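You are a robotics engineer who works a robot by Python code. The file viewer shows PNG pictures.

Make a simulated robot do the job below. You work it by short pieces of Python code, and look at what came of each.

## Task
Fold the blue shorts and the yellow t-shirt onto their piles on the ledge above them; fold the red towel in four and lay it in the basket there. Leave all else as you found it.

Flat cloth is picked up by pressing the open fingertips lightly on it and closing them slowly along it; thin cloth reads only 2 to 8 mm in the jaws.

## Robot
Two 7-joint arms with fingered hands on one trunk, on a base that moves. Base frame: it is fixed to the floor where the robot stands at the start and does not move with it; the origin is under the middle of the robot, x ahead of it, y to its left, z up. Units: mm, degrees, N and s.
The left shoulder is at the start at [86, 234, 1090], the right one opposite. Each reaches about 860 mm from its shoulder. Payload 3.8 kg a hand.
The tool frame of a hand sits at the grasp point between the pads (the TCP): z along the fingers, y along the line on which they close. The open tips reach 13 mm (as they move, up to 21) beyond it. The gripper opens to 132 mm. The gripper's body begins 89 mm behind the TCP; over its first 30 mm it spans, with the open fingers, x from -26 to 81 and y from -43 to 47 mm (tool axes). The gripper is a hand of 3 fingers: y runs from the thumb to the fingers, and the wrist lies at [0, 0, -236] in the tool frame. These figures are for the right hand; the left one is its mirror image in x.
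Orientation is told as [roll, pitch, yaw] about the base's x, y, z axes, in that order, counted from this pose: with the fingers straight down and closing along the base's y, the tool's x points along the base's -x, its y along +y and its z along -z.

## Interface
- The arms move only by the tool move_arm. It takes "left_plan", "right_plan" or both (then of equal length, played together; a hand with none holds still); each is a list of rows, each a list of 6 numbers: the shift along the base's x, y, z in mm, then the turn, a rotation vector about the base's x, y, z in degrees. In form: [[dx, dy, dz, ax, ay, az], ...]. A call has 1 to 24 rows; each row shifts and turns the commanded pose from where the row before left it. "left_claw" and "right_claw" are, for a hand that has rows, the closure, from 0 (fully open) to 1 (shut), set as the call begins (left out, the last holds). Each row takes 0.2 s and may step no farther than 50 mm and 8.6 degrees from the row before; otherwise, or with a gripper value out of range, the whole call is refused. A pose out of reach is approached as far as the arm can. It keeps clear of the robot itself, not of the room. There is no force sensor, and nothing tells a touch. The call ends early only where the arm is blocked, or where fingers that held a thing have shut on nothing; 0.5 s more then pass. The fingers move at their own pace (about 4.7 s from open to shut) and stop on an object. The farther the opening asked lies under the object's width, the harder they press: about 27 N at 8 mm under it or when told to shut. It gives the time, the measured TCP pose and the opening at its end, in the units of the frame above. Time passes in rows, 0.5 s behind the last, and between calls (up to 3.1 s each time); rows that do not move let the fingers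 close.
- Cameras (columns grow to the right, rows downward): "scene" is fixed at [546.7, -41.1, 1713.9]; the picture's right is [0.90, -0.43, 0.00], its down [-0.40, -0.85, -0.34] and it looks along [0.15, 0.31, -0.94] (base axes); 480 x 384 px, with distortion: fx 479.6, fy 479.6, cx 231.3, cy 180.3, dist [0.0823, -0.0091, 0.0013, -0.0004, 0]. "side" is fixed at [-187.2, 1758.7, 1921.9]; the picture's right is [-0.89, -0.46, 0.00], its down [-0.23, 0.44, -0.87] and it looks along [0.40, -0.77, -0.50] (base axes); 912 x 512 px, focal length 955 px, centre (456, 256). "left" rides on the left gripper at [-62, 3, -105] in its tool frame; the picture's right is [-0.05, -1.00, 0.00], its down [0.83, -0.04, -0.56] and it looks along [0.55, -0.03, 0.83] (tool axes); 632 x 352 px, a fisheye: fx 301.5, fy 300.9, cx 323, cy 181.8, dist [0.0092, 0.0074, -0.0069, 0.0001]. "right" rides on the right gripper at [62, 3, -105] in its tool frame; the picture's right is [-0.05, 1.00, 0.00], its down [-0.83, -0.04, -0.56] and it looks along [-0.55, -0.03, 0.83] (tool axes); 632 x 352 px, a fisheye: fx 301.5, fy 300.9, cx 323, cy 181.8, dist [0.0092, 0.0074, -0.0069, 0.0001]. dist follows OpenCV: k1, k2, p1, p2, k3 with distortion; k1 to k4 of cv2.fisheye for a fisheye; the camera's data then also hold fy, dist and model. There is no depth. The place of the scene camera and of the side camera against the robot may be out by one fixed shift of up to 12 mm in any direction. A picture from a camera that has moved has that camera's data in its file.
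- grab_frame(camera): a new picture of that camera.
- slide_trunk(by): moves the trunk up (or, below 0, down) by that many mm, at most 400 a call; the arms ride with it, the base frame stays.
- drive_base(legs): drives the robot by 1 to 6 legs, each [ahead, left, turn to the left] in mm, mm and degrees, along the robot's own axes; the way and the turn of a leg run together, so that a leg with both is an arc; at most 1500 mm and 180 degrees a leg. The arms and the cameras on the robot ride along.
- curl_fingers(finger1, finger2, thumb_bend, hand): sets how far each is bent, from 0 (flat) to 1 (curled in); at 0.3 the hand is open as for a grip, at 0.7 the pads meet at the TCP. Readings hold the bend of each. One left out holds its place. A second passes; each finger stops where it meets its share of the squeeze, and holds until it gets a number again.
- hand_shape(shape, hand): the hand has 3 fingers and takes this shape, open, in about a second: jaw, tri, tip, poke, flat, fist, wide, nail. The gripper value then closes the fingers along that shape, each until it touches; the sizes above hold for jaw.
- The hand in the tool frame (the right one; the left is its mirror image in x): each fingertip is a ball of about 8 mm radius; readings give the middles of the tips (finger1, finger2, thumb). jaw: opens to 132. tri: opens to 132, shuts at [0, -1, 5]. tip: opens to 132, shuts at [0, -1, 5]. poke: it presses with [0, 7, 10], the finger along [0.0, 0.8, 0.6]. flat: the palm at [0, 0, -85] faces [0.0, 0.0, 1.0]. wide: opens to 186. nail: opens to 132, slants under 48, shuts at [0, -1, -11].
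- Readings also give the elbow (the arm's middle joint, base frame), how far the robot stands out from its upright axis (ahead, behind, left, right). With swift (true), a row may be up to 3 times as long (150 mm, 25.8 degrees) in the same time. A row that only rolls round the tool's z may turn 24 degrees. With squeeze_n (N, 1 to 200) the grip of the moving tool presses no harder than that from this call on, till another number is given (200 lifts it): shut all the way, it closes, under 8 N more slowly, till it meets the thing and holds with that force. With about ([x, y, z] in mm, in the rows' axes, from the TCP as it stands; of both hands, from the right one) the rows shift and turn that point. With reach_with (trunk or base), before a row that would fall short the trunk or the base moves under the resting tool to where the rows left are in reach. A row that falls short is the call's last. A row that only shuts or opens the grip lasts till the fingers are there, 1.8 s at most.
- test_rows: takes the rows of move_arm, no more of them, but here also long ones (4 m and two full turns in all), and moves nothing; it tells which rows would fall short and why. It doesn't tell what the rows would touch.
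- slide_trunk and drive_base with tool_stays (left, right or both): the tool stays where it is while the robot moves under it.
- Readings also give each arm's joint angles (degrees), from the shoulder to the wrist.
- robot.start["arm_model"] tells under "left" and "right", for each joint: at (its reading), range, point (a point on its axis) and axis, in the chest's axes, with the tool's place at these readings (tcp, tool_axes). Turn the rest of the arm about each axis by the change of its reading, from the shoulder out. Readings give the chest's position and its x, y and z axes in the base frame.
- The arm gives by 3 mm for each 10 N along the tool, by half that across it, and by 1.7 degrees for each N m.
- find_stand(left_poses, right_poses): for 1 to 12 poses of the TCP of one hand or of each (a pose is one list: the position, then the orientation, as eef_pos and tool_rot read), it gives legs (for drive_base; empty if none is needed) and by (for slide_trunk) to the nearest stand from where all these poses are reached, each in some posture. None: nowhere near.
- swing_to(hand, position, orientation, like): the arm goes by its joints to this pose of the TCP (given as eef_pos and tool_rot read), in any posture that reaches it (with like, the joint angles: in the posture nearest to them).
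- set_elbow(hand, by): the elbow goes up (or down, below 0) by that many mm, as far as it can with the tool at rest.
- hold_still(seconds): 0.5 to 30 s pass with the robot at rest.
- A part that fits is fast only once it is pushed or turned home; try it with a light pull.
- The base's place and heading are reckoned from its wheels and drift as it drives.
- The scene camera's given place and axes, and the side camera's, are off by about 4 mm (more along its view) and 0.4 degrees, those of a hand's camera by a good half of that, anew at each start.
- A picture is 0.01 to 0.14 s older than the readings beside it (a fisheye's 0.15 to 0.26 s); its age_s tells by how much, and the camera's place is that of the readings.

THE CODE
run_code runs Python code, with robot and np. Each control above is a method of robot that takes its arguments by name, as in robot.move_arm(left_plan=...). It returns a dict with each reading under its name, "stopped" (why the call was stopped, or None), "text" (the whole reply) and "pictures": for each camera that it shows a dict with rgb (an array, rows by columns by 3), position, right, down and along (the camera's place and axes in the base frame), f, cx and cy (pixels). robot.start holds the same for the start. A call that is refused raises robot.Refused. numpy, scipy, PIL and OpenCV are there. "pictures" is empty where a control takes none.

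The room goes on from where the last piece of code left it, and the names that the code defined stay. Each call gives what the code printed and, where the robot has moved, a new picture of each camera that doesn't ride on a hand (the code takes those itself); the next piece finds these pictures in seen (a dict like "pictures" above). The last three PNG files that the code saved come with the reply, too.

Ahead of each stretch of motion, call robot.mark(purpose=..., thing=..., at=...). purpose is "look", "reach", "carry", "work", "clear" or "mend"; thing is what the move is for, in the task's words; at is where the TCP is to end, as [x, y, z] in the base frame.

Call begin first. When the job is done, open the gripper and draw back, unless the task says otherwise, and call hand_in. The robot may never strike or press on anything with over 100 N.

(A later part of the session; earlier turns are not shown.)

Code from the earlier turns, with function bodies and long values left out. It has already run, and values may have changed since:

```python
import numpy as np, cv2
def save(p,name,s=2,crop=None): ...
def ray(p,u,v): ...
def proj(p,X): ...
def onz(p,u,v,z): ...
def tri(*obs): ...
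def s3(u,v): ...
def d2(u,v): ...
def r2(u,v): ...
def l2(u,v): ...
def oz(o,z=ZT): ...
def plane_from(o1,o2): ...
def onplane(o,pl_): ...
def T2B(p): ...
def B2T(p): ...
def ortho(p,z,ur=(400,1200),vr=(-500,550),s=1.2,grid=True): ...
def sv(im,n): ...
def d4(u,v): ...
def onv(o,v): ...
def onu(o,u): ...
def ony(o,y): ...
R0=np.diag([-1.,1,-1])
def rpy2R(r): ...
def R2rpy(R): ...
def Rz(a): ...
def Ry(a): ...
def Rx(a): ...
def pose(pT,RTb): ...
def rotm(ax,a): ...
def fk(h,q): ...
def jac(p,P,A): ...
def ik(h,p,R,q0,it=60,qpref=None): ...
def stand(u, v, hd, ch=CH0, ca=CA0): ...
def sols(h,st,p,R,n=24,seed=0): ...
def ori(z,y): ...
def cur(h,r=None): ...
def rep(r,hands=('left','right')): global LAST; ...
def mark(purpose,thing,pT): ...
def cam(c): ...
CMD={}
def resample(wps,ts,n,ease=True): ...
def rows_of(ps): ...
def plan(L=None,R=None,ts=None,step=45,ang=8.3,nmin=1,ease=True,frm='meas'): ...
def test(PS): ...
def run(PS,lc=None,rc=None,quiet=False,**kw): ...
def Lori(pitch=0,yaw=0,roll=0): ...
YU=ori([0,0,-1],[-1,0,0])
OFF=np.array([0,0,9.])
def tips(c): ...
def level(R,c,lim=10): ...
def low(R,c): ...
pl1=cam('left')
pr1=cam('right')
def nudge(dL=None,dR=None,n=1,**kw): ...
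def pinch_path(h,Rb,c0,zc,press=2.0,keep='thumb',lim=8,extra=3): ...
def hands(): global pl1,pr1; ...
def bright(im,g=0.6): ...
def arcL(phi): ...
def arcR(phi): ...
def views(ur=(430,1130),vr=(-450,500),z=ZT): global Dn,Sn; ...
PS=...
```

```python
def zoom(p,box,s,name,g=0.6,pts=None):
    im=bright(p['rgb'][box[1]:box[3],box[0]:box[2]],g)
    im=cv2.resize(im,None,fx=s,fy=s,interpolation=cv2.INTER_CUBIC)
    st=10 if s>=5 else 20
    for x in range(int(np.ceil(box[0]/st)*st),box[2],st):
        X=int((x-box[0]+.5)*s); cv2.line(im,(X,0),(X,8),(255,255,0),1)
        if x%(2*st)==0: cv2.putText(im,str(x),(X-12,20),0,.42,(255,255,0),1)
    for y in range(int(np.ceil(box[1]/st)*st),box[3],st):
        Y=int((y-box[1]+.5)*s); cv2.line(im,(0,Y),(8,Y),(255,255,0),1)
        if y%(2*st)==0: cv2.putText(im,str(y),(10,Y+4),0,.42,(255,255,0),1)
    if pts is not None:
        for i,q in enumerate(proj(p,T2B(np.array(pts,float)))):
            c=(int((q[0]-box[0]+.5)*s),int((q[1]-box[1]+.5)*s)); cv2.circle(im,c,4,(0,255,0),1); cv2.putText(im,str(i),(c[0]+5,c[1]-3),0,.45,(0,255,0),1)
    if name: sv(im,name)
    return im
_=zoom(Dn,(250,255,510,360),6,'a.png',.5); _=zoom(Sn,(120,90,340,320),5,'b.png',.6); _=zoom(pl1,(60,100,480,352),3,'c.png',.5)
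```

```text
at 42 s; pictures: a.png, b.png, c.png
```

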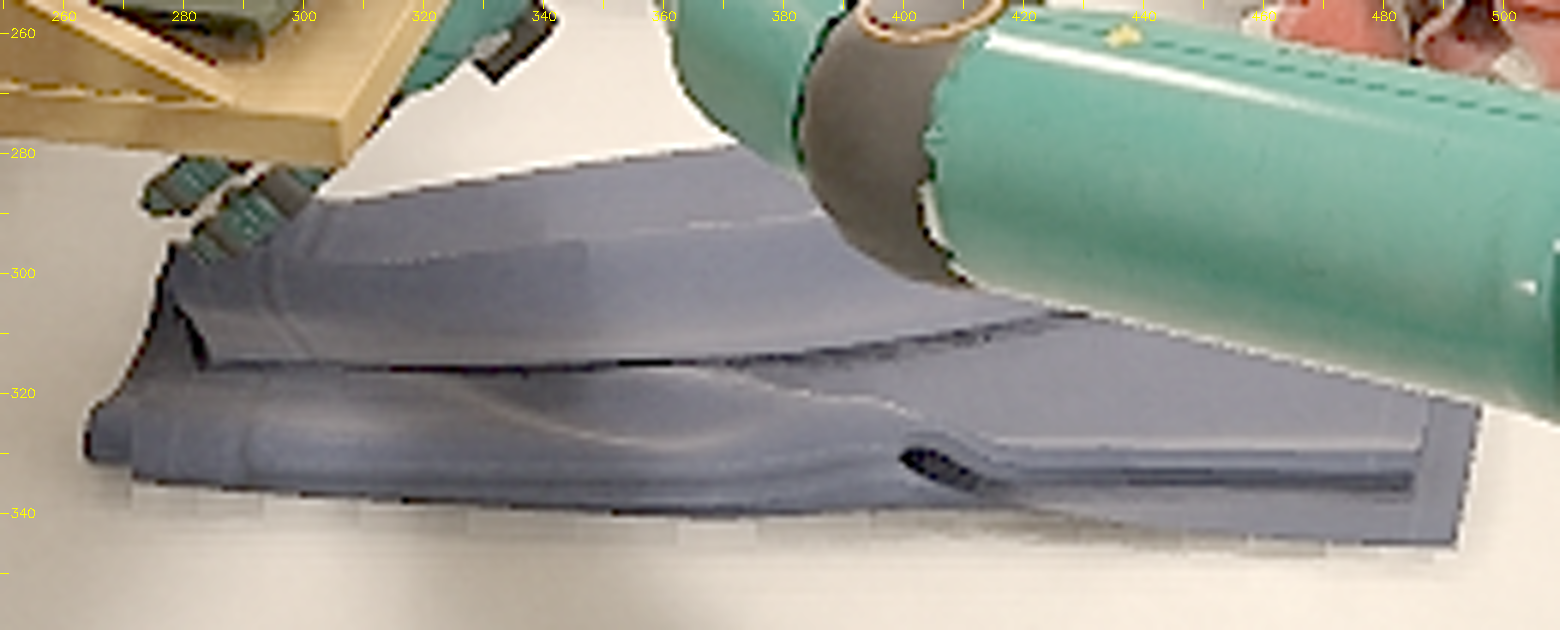

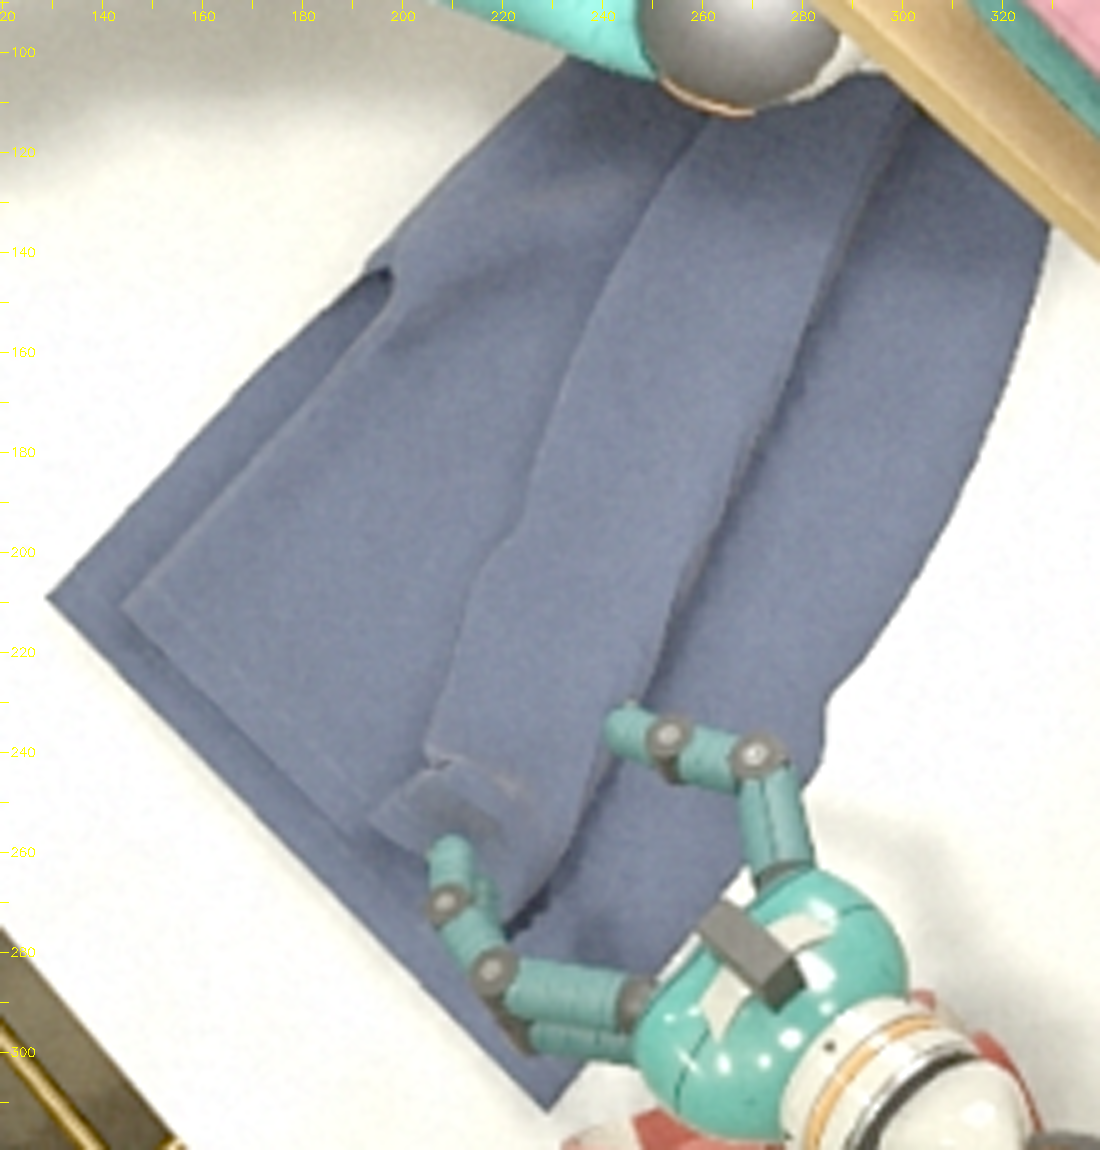

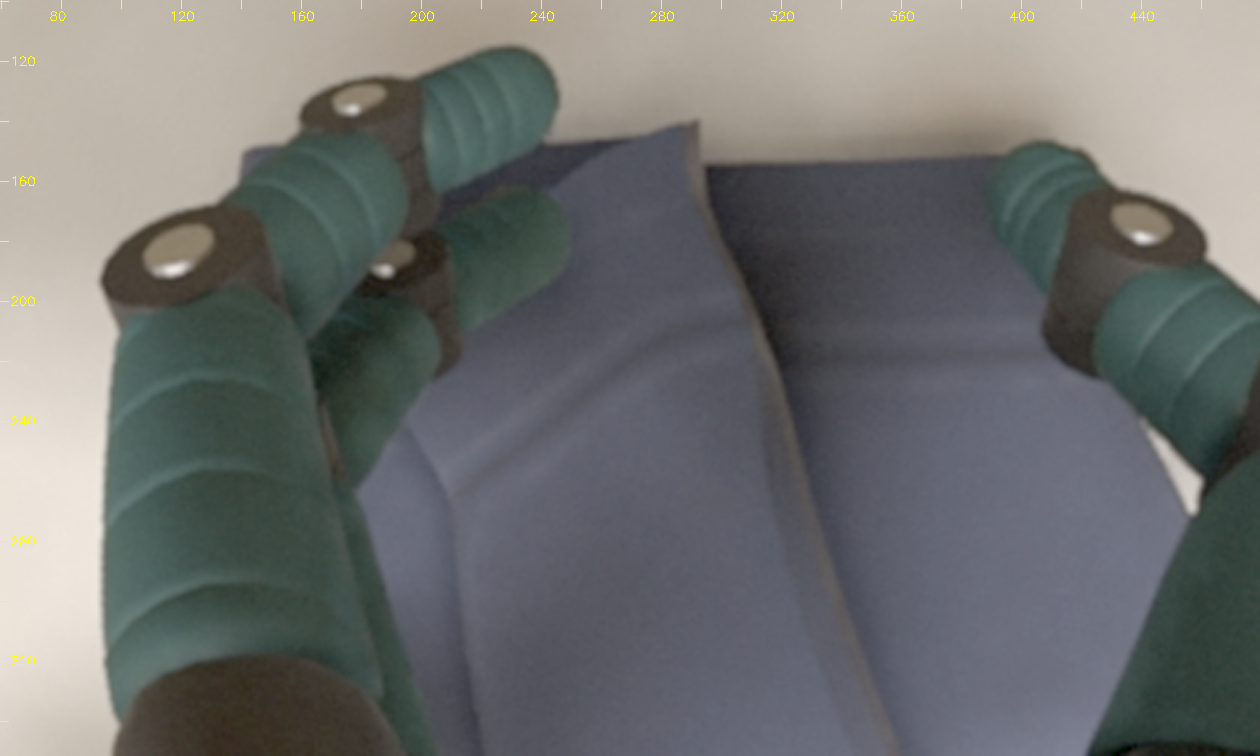

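```python
SIDE_SH=T2B([-10,-5,0])
def cam(c):
    p=dict(robot.grab_frame(camera=c)['pictures'][c])
    if c in('left','right'): p['position']=np.array(p['position'])+T2B(OFF)
    if c=='side': p['position']=np.array(p['position'])+SIDE_SH
    return p
Dn=cam('side')
def triT(*o):
    X,e=tri(*o); return B2T(X).round(0),e
print('seam end',triT((pl1,211,262),(Dn,302,314)))
print('roll top at waist',triT((pl1,292,141),(Dn,278,295)))
print('crotch top',triT((Sn,197,143),(Dn,400,330)))
print('top inner hem',triT((Sn,144,211),(Dn,485,335)),'bottom',triT((Sn,129,209),(Dn,492,345)))
print('pleat',triT((Sn,205,241),(pr1,327,52)))
for q in [(262,112),(246,133),(233,165),(224,193),(215,203),(206,238),(193,253)]: print(B2T(onz(Sn,*q,800)).round(0),end=' ')
```

```text
seam end (array([956., 115., 810.]), [1.3, 1.3])
roll top at waist (array([1019.,   75.,  825.]), [0.9, 0.9])
crotch top (array([733., 144., 815.]), [0.5, 0.5])
top inner hem (array([562., 110., 801.]), [0.4, 0.4]) bottom (array([544., 135., 795.]), [0.3, 0.3])
pleat (array([611., -23., 834.]), [3.4, 3.4])
[886. 110. 800.] [827.  98. 800.] [758.  63. 800.] [704.  31. 800.] [677.  28. 800.] [617. -13. 800.] [579. -18. 800.]
at 42 s; pictures: none, as the robot has not moved
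```

```python
mark('mend','blue shorts',[990,-45,830])
RLs=Lori(45,0,-18); RRs=level(Rz(26)@Rx(-10)@YU,.05)
def at_tip(p,R,c,i):   # TCP so that the underside of tip i is at p
    return np.array(p,float)+[0,0,8]-tips(c)[i]@R.T
iL=int(np.argmin((tips(.55)@RLs.T)[:,2])); print(iL,tips(.55)@RLs.T,tips(.05)@RRs.T)
L0=at_tip([972,143,808],RLs,.55,iL); R0s=np.array([678,46,801+low(RRs,.05)])
PS=plan(L=[(L0+[8,-15,35],Lori(48,0,-10)),(L0+[0,0,14],RLs),(L0,RLs)],R=[([660,10,880],Rz(15)@Rx(15)@YU),(R0s+[0,0,20],RRs),(R0s,RRs)],ts=[0,.55,.85,1],frm='cmd',step=30)
test(PS)
r=run(PS,rc=.05)
for h in PS: print(h,cur(h)[0]-CMD[h][0])
PS=plan(L=[(CMD['left'][0]+[8,-75,-5],None)],R=[(CMD['right'][0]+[18,-72,0],None)],frm='cmd',step=16)
r=run(PS)
for h in PS: print(h,cur(h)[0]-CMD[h][0])
hands(); views()
```

```text
0 [[ -4.95  32.34 -23.44]
 [ 12.3   37.67  -7.04]
 [  2.83 -37.78   9.3 ]] [[-58.2  -42.76  -1.39]
 [-68.82 -21.2   -5.63]
 [ 64.74  30.8   -5.57]]
14 rows: every row is in reach
left T [976.6 111.1 839.3] z [0.71, -0.21, -0.67] y [-0.0, 0.95, -0.3] open 59.8 elbow [ 693.  437. 1016.] q [94, 43, -65, 79, -146, 64, 1]
right T [677.8  46.4 814.5] z [0.05, -0.17, -0.98] y [-0.9, -0.44, 0.03] open 124.5 elbow [ 527. -163. 1136.] q [120, 41, -94, 101, -91, 80, 43]
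t 45.6 base [145.2, 286.1, 0.0] chest [188.1, 285.2, 1078.5]
left [-0.33  0.41 -0.14]
right [-0.16  0.43 -0.13]
left T [983.5  35.9 834.5] z [0.71, -0.21, -0.68] y [-0.0, 0.95, -0.3] open 60.1 elbow [ 683.  353. 1016.] q [99, 29, -66, 61, -146, 61, -1]
right T [696.1 -26.1 815. ] z [0.05, -0.17, -0.98] y [-0.9, -0.44, 0.03] open 125.6 elbow [ 501. -207. 1135.] q [118, 49, -94, 99, -92, 79, 32]
t 47.2 base [145.2, 286.1, 0.0] chest [188.1, 285.1, 1078.5]
left [-1.46  0.22  0.06]
right [ 0.11 -0.11  0.37]
at 47 s; pictures: scene, side, hands.png, o1.png
```

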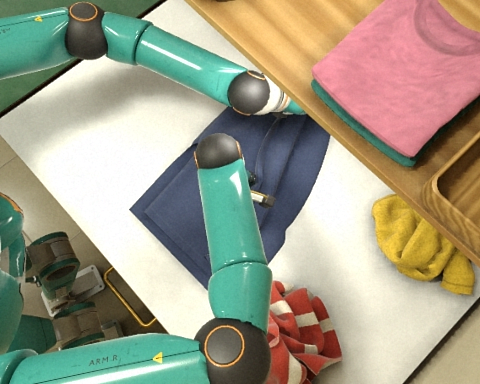

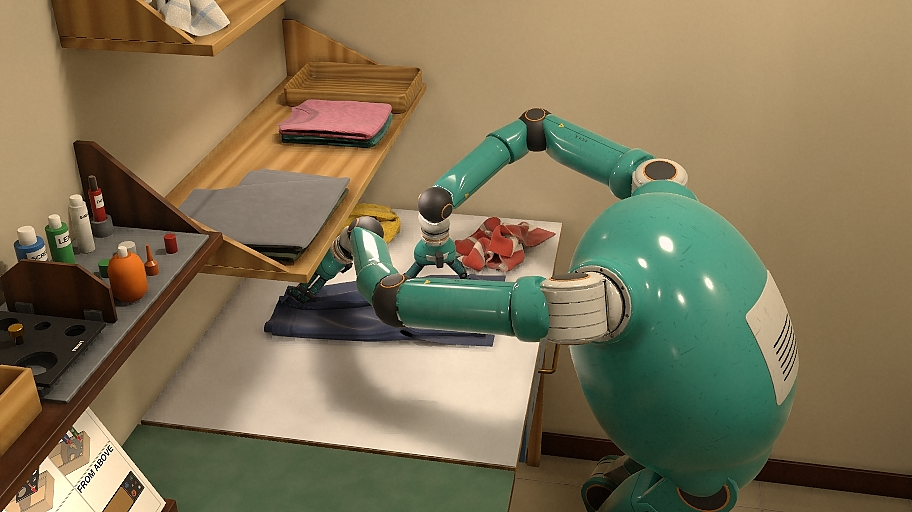

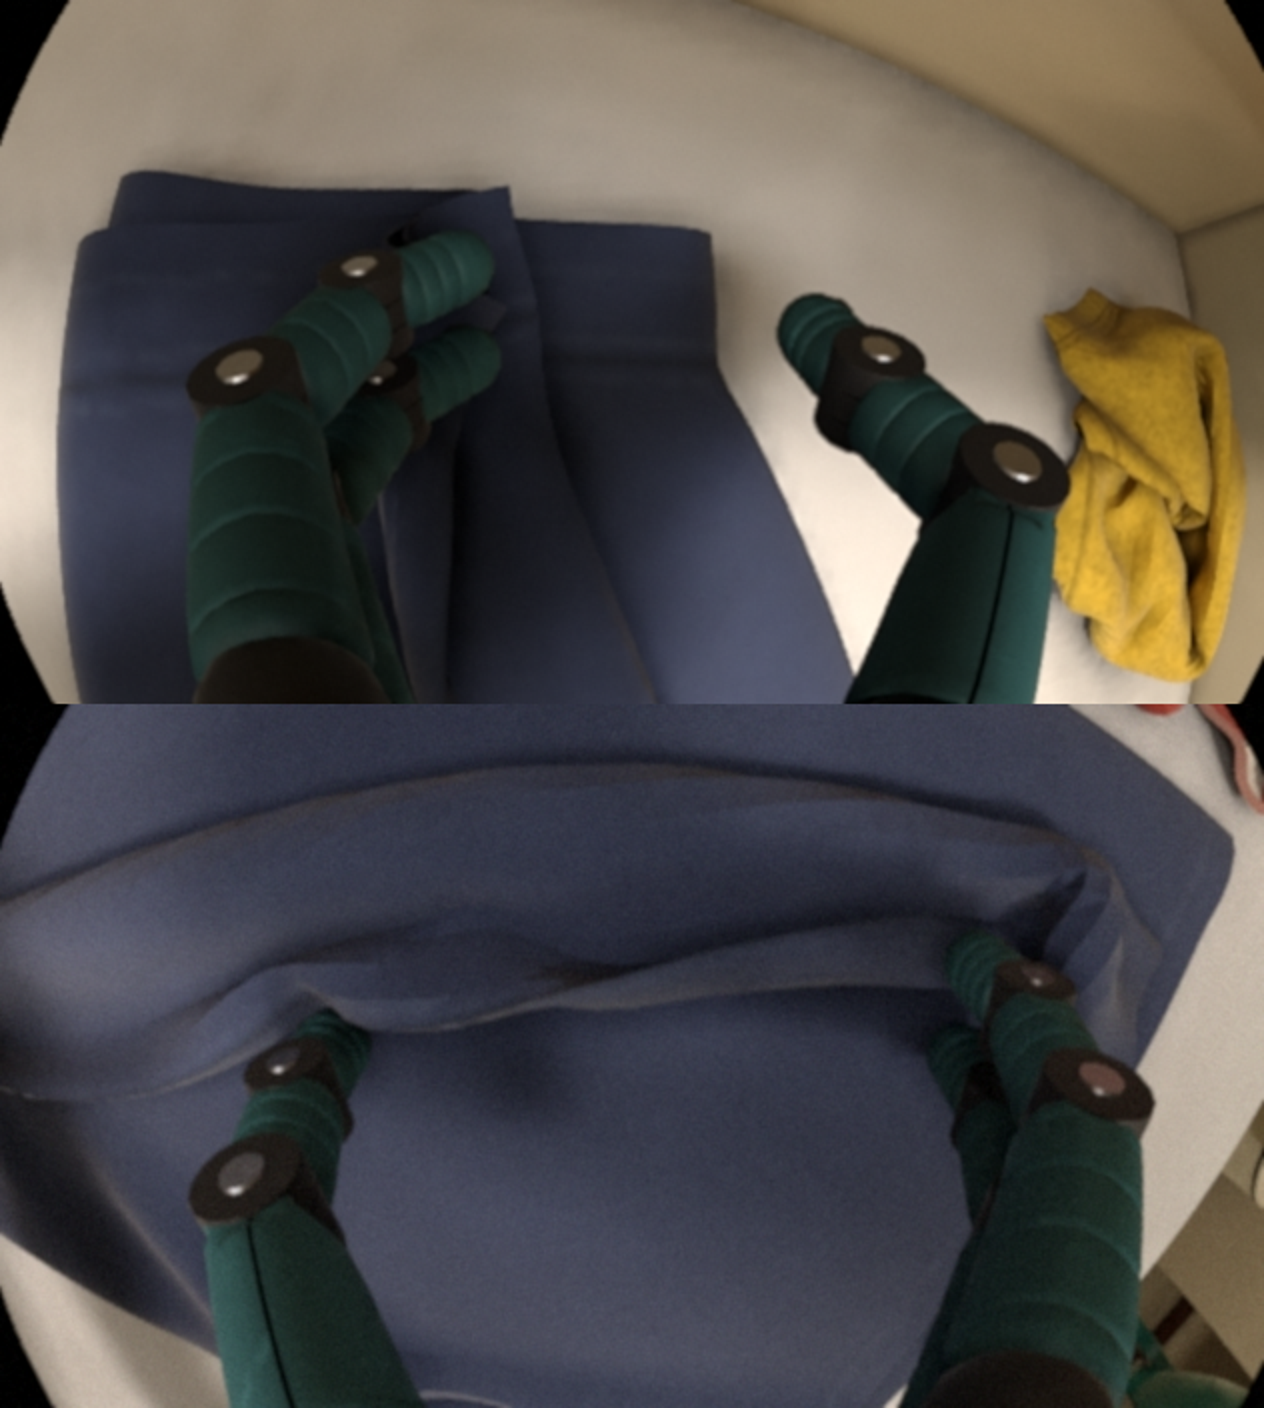

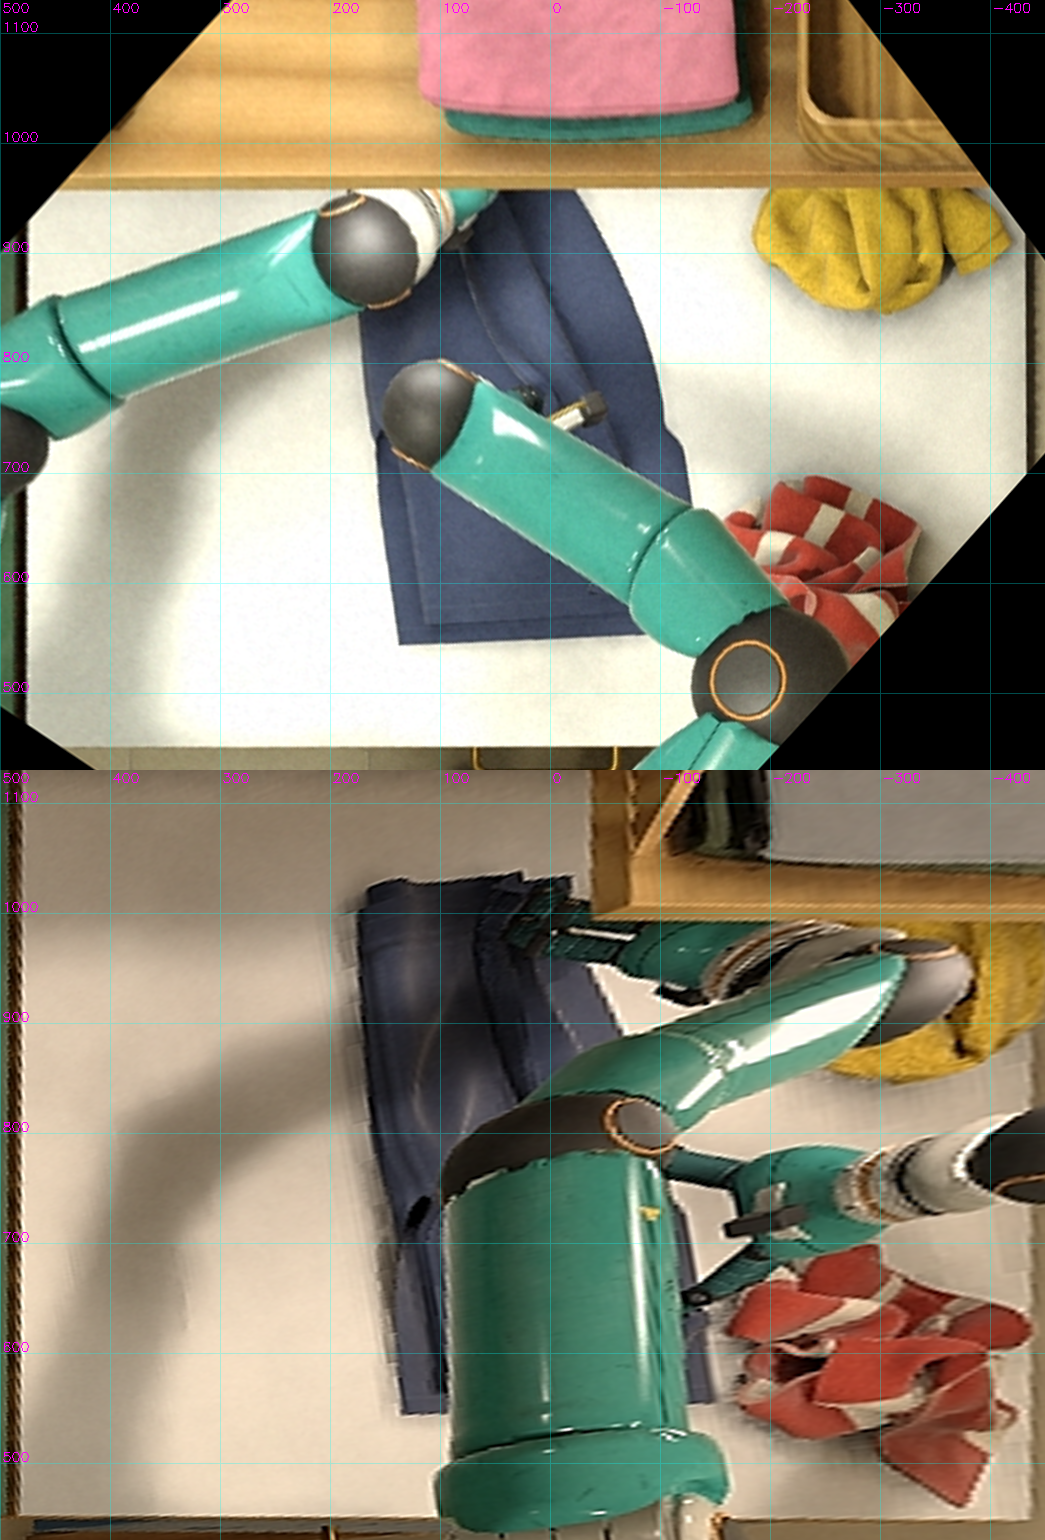

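```python
PS=plan(L=[(CMD['left'][0]+[10,-65,-1],None)],R=[(CMD['right'][0]+[16,-65,0],None)],frm='cmd',step=16)
r=run(PS)
for h in PS: print(h,cur(h)[0]-CMD[h][0])
hands(); views()
```

```text
left T [994.5 -28.9 833.3] z [0.71, -0.22, -0.67] y [-0.0, 0.95, -0.31] open 60.1 elbow [ 644.  255. 1030.] q [106, 11, -66, 30, -142, 51, -10]
right T [712.  -91.1 814.4] z [0.05, -0.17, -0.98] y [-0.9, -0.43, 0.03] open 124.8 elbow [ 480. -233. 1137.] q [116, 55, -95, 95, -91, 77, 22]
t 48.9 base [145.2, 286.1, 0.0] chest [187.8, 285.5, 1079.4]
left [-0.41  0.45 -0.14]
right [-0.   -0.12 -0.23]
at 50 s; pictures: scene, side, hands.png, o1.png
```

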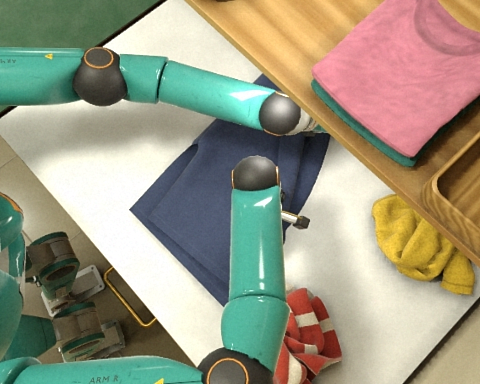

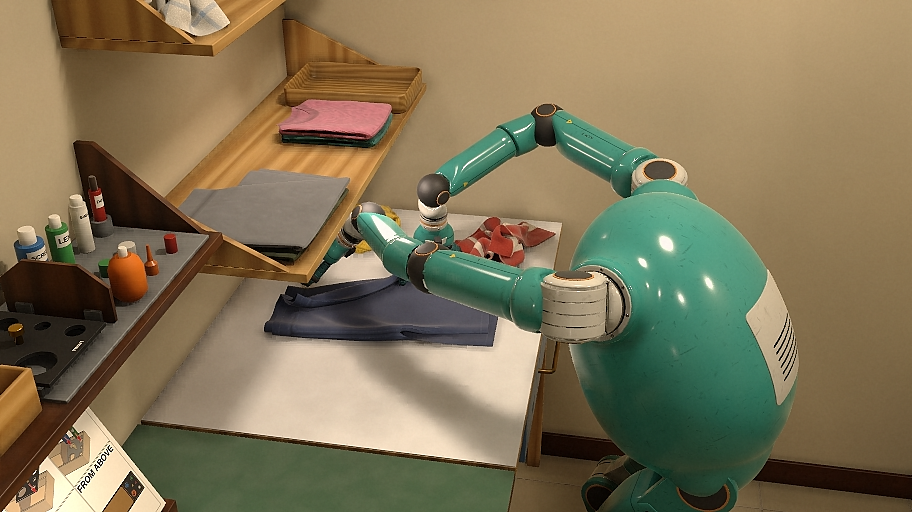

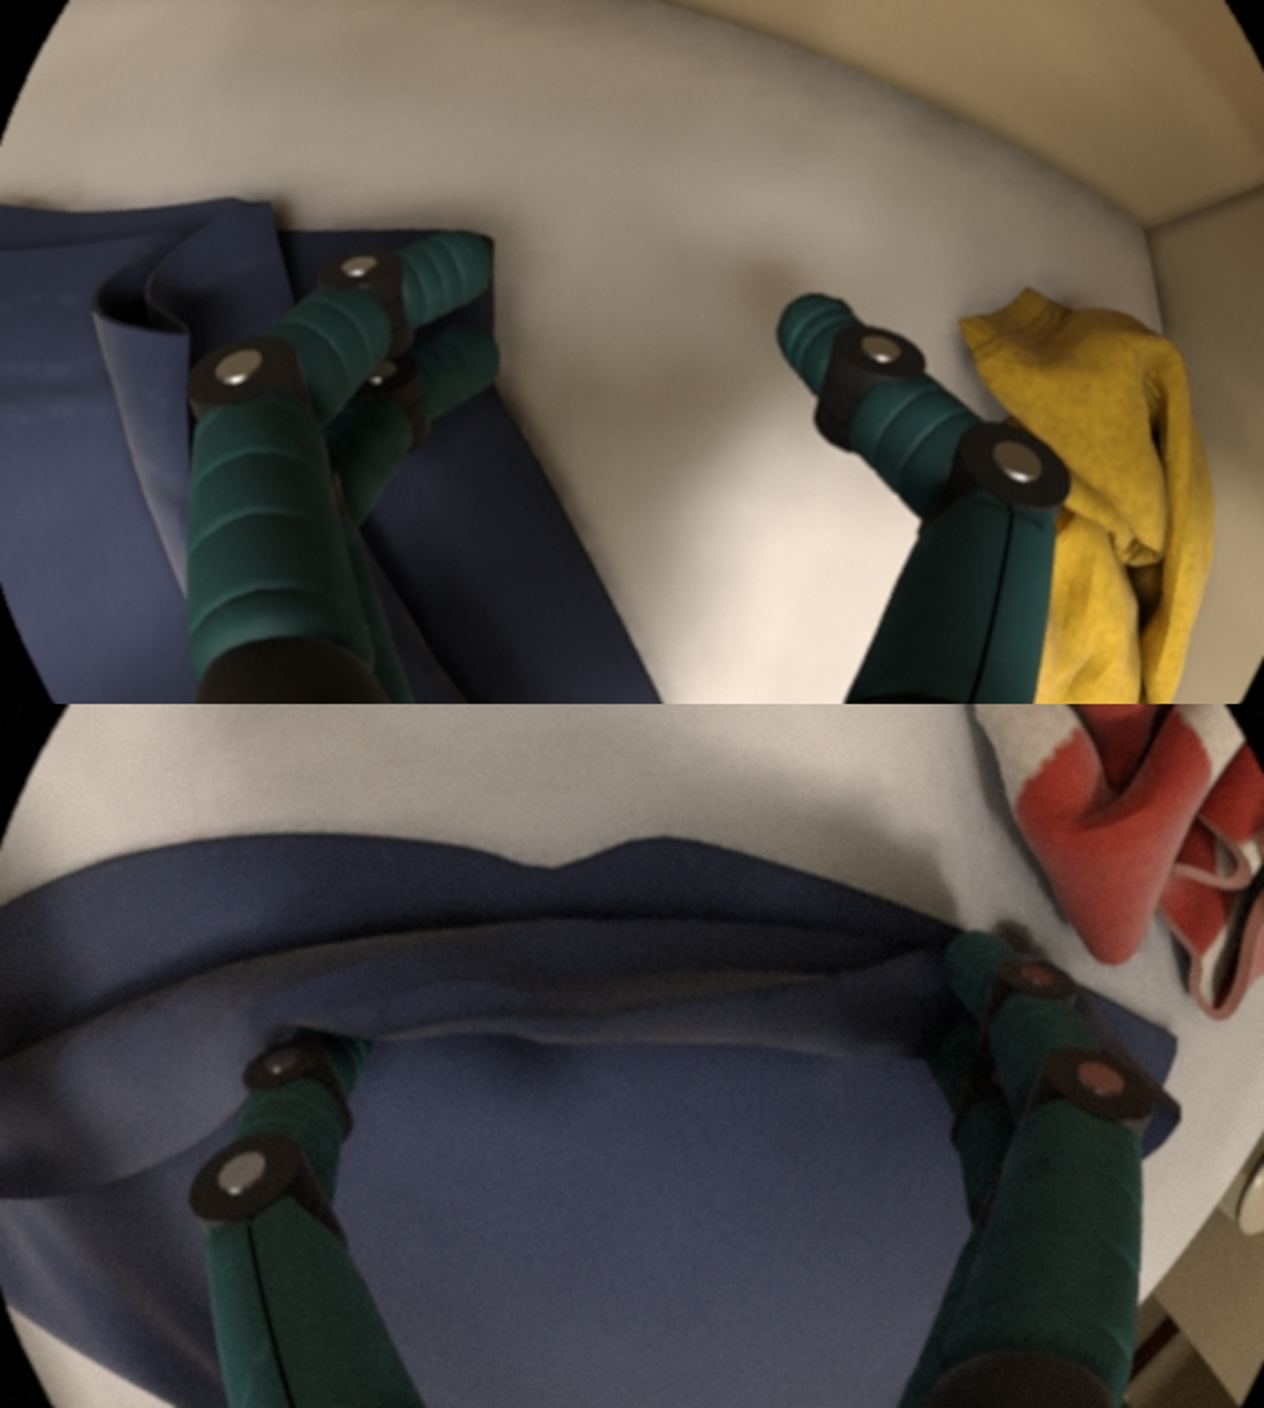

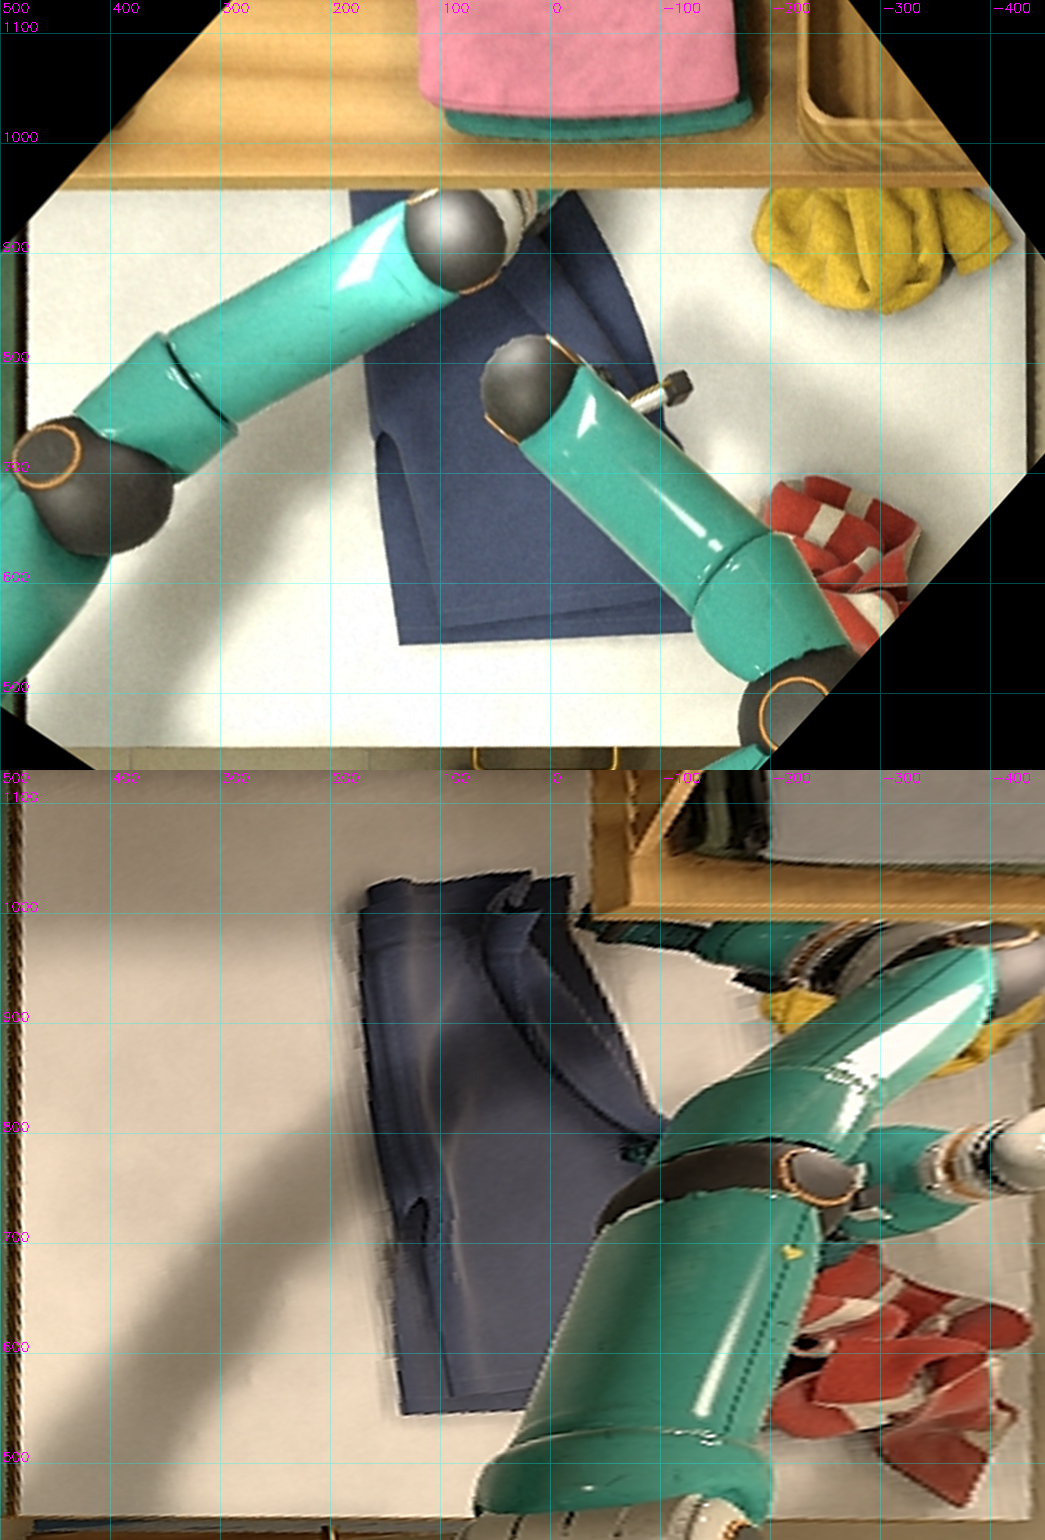

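```python
p=CMD['right'][0]; q=CMD['left'][0]
PS=plan(L=[(q+[0,5,30],Lori(48,0,-10)),([992,40,880],Lori(48,0,0)),([990,70,880],Lori(45,0,0))],R=[(p+[8,-15,10],None),(p+[20,-42,25],None),(p+[22,-55,70],Rz(20)@Rx(5)@YU)],frm='cmd',step=18)
r=run(PS)
hands(); views()
```

```text
left T [989.1  70.2 880. ] z [0.71, 0.0, -0.7] y [0.0, 1.0, 0.0] open 60.1 elbow [ 686.  336. 1057.] q [107, 28, -70, 58, -141, 74, -15]
right T [ 733.7 -145.9  884.4] z [-0.04, 0.08, -1.0] y [-0.94, -0.34, 0.01] open 124.8 elbow [ 458. -255. 1147.] q [116, 61, -87, 77, -73, 84, 2]
t 53.2 base [145.2, 286.1, 0.0] chest [188.0, 285.4, 1079.4]
at 53 s; pictures: scene, side, hands.png, o1.png
```

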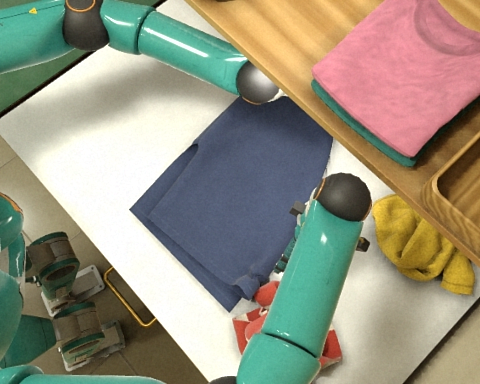

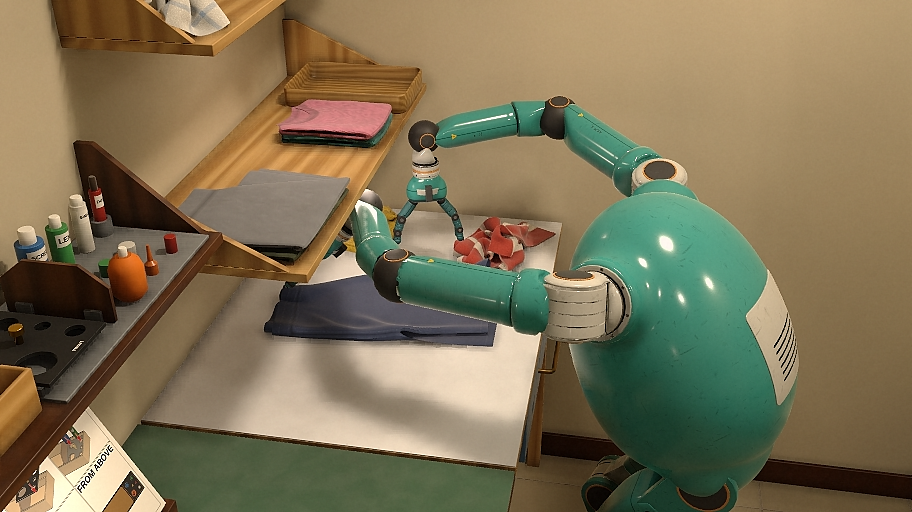

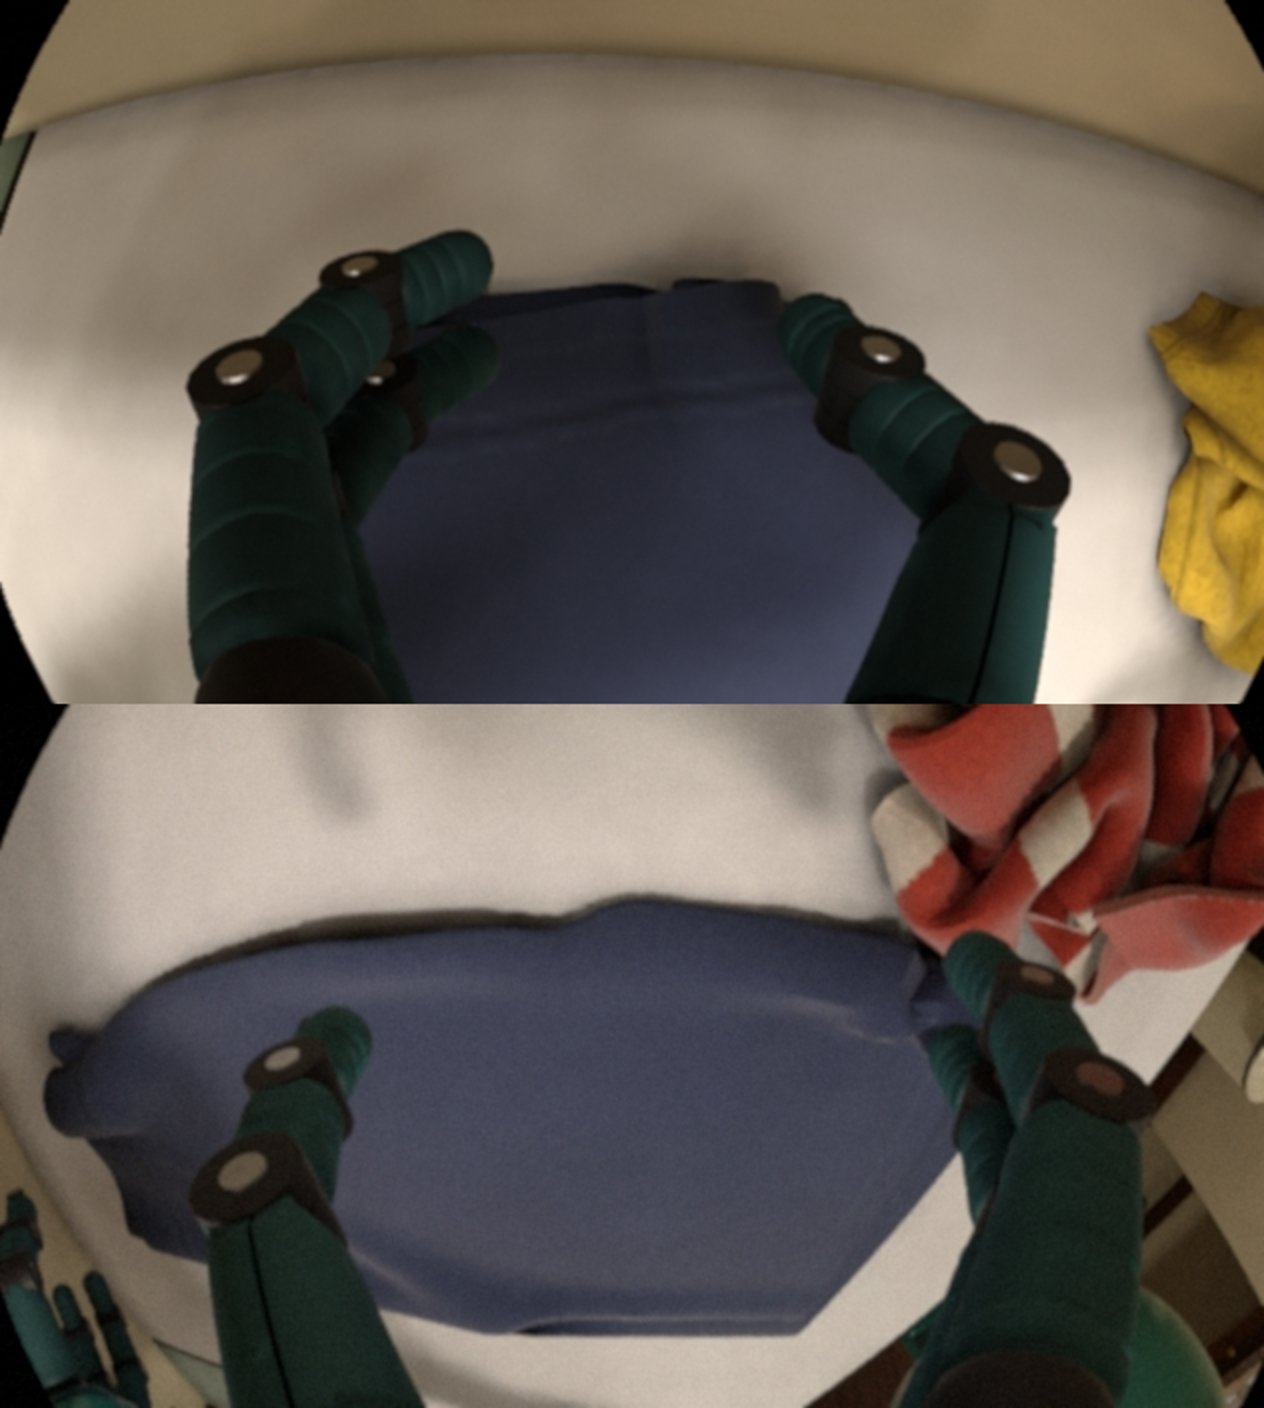

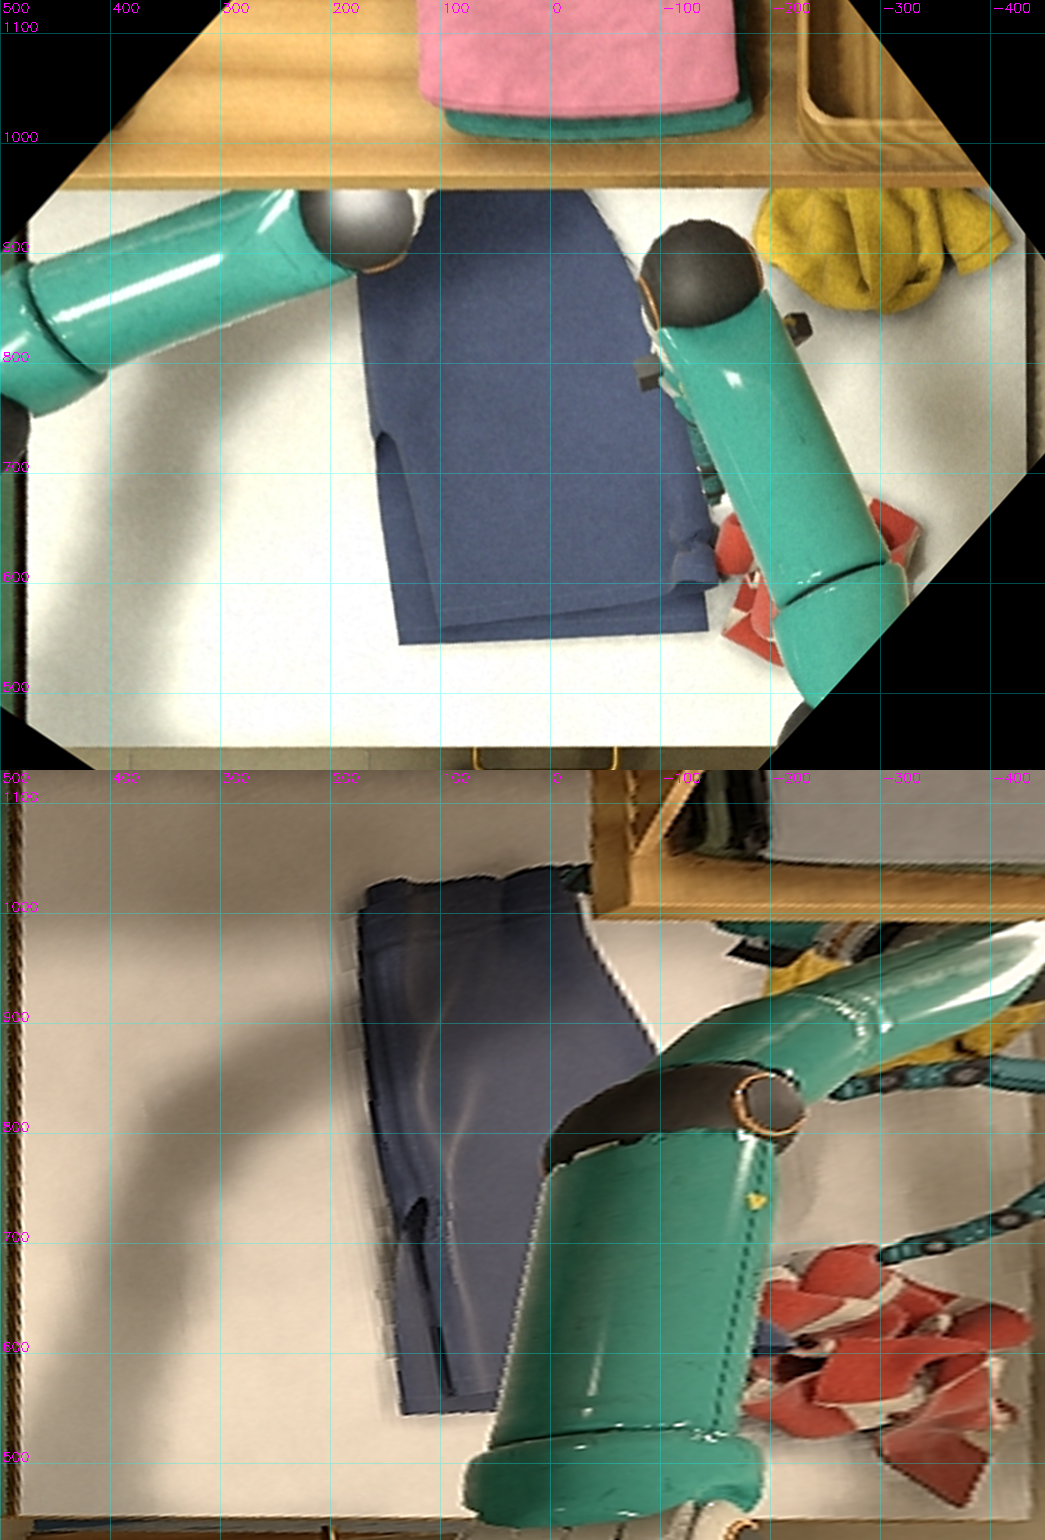

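```python
mark('reach','blue shorts',[778,138,806])
c0=.35; Rg=level(Rz(4.5)@YU,c0); lw=low(Rg,c0)
PS=plan(L=[([880,115,856],Rz(45)@Ry(-24)@R0),([779,136,830],Rg),([778,136,794+lw-2],Rg)],R=[([750,-110,850],Rz(12)@YU),([795,-68,826],Rg),([795,-68,796+lw-2],Rg)],ts=[0,.4,.8,1],frm='cmd',step=30)
for h in PS: print(h,[ (p-236*R[:,2]).round(0).tolist() for p,R in PS[h][::4]])
test(PS)
r=run(PS,lc=c0,rc=c0)
for h in PS: print(h,cur(h)[0]-CMD[h][0],r[h+'_fingertips'])
hands()
```

```text
left [[823.0, 70.0, 1047.0], [810.0, 55.0, 1059.0], [810.0, 47.0, 1070.0], [793.0, 84.0, 1075.0], [782.0, 136.0, 1065.0], [781.0, 136.0, 1045.0]]
right [[741.0, -165.0, 1120.0], [741.0, -146.0, 1107.0], [748.0, -117.0, 1089.0], [775.0, -85.0, 1075.0], [798.0, -68.0, 1061.0], [798.0, -68.0, 1046.0]]
21 rows: every row is in reach
left T [776.7 136.4 805.1] z [-0.02, 0.0, -1.0] y [-1.0, -0.07, 0.02] open 82.9 elbow [ 692.  420. 1018.] q [95, 40, -59, 84, -104, 96, 82]
right T [795.6 -67.5 810.3] z [-0.01, 0.0, -1.0] y [-1.0, -0.08, 0.01] open 85.5 elbow [ 525. -173. 1108.] q [114, 41, -92, 62, -78, 77, 22]
t 57.8 base [145.2, 286.1, 0.0] chest [187.3, 285.4, 1079.7]
left [-1.32  0.43  0.47] [[-11.7, 50.6, 5.2], [12.0, 51.8, 4.9], [-0.2, -51.7, 4.0]]
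right [0.62 0.51 3.67] [[11.5, 49.8, 5.0], [-12.4, 51.4, 4.6], [-0.6, -50.8, 4.3]]
at 58 s; pictures: scene, side, hands.png
```

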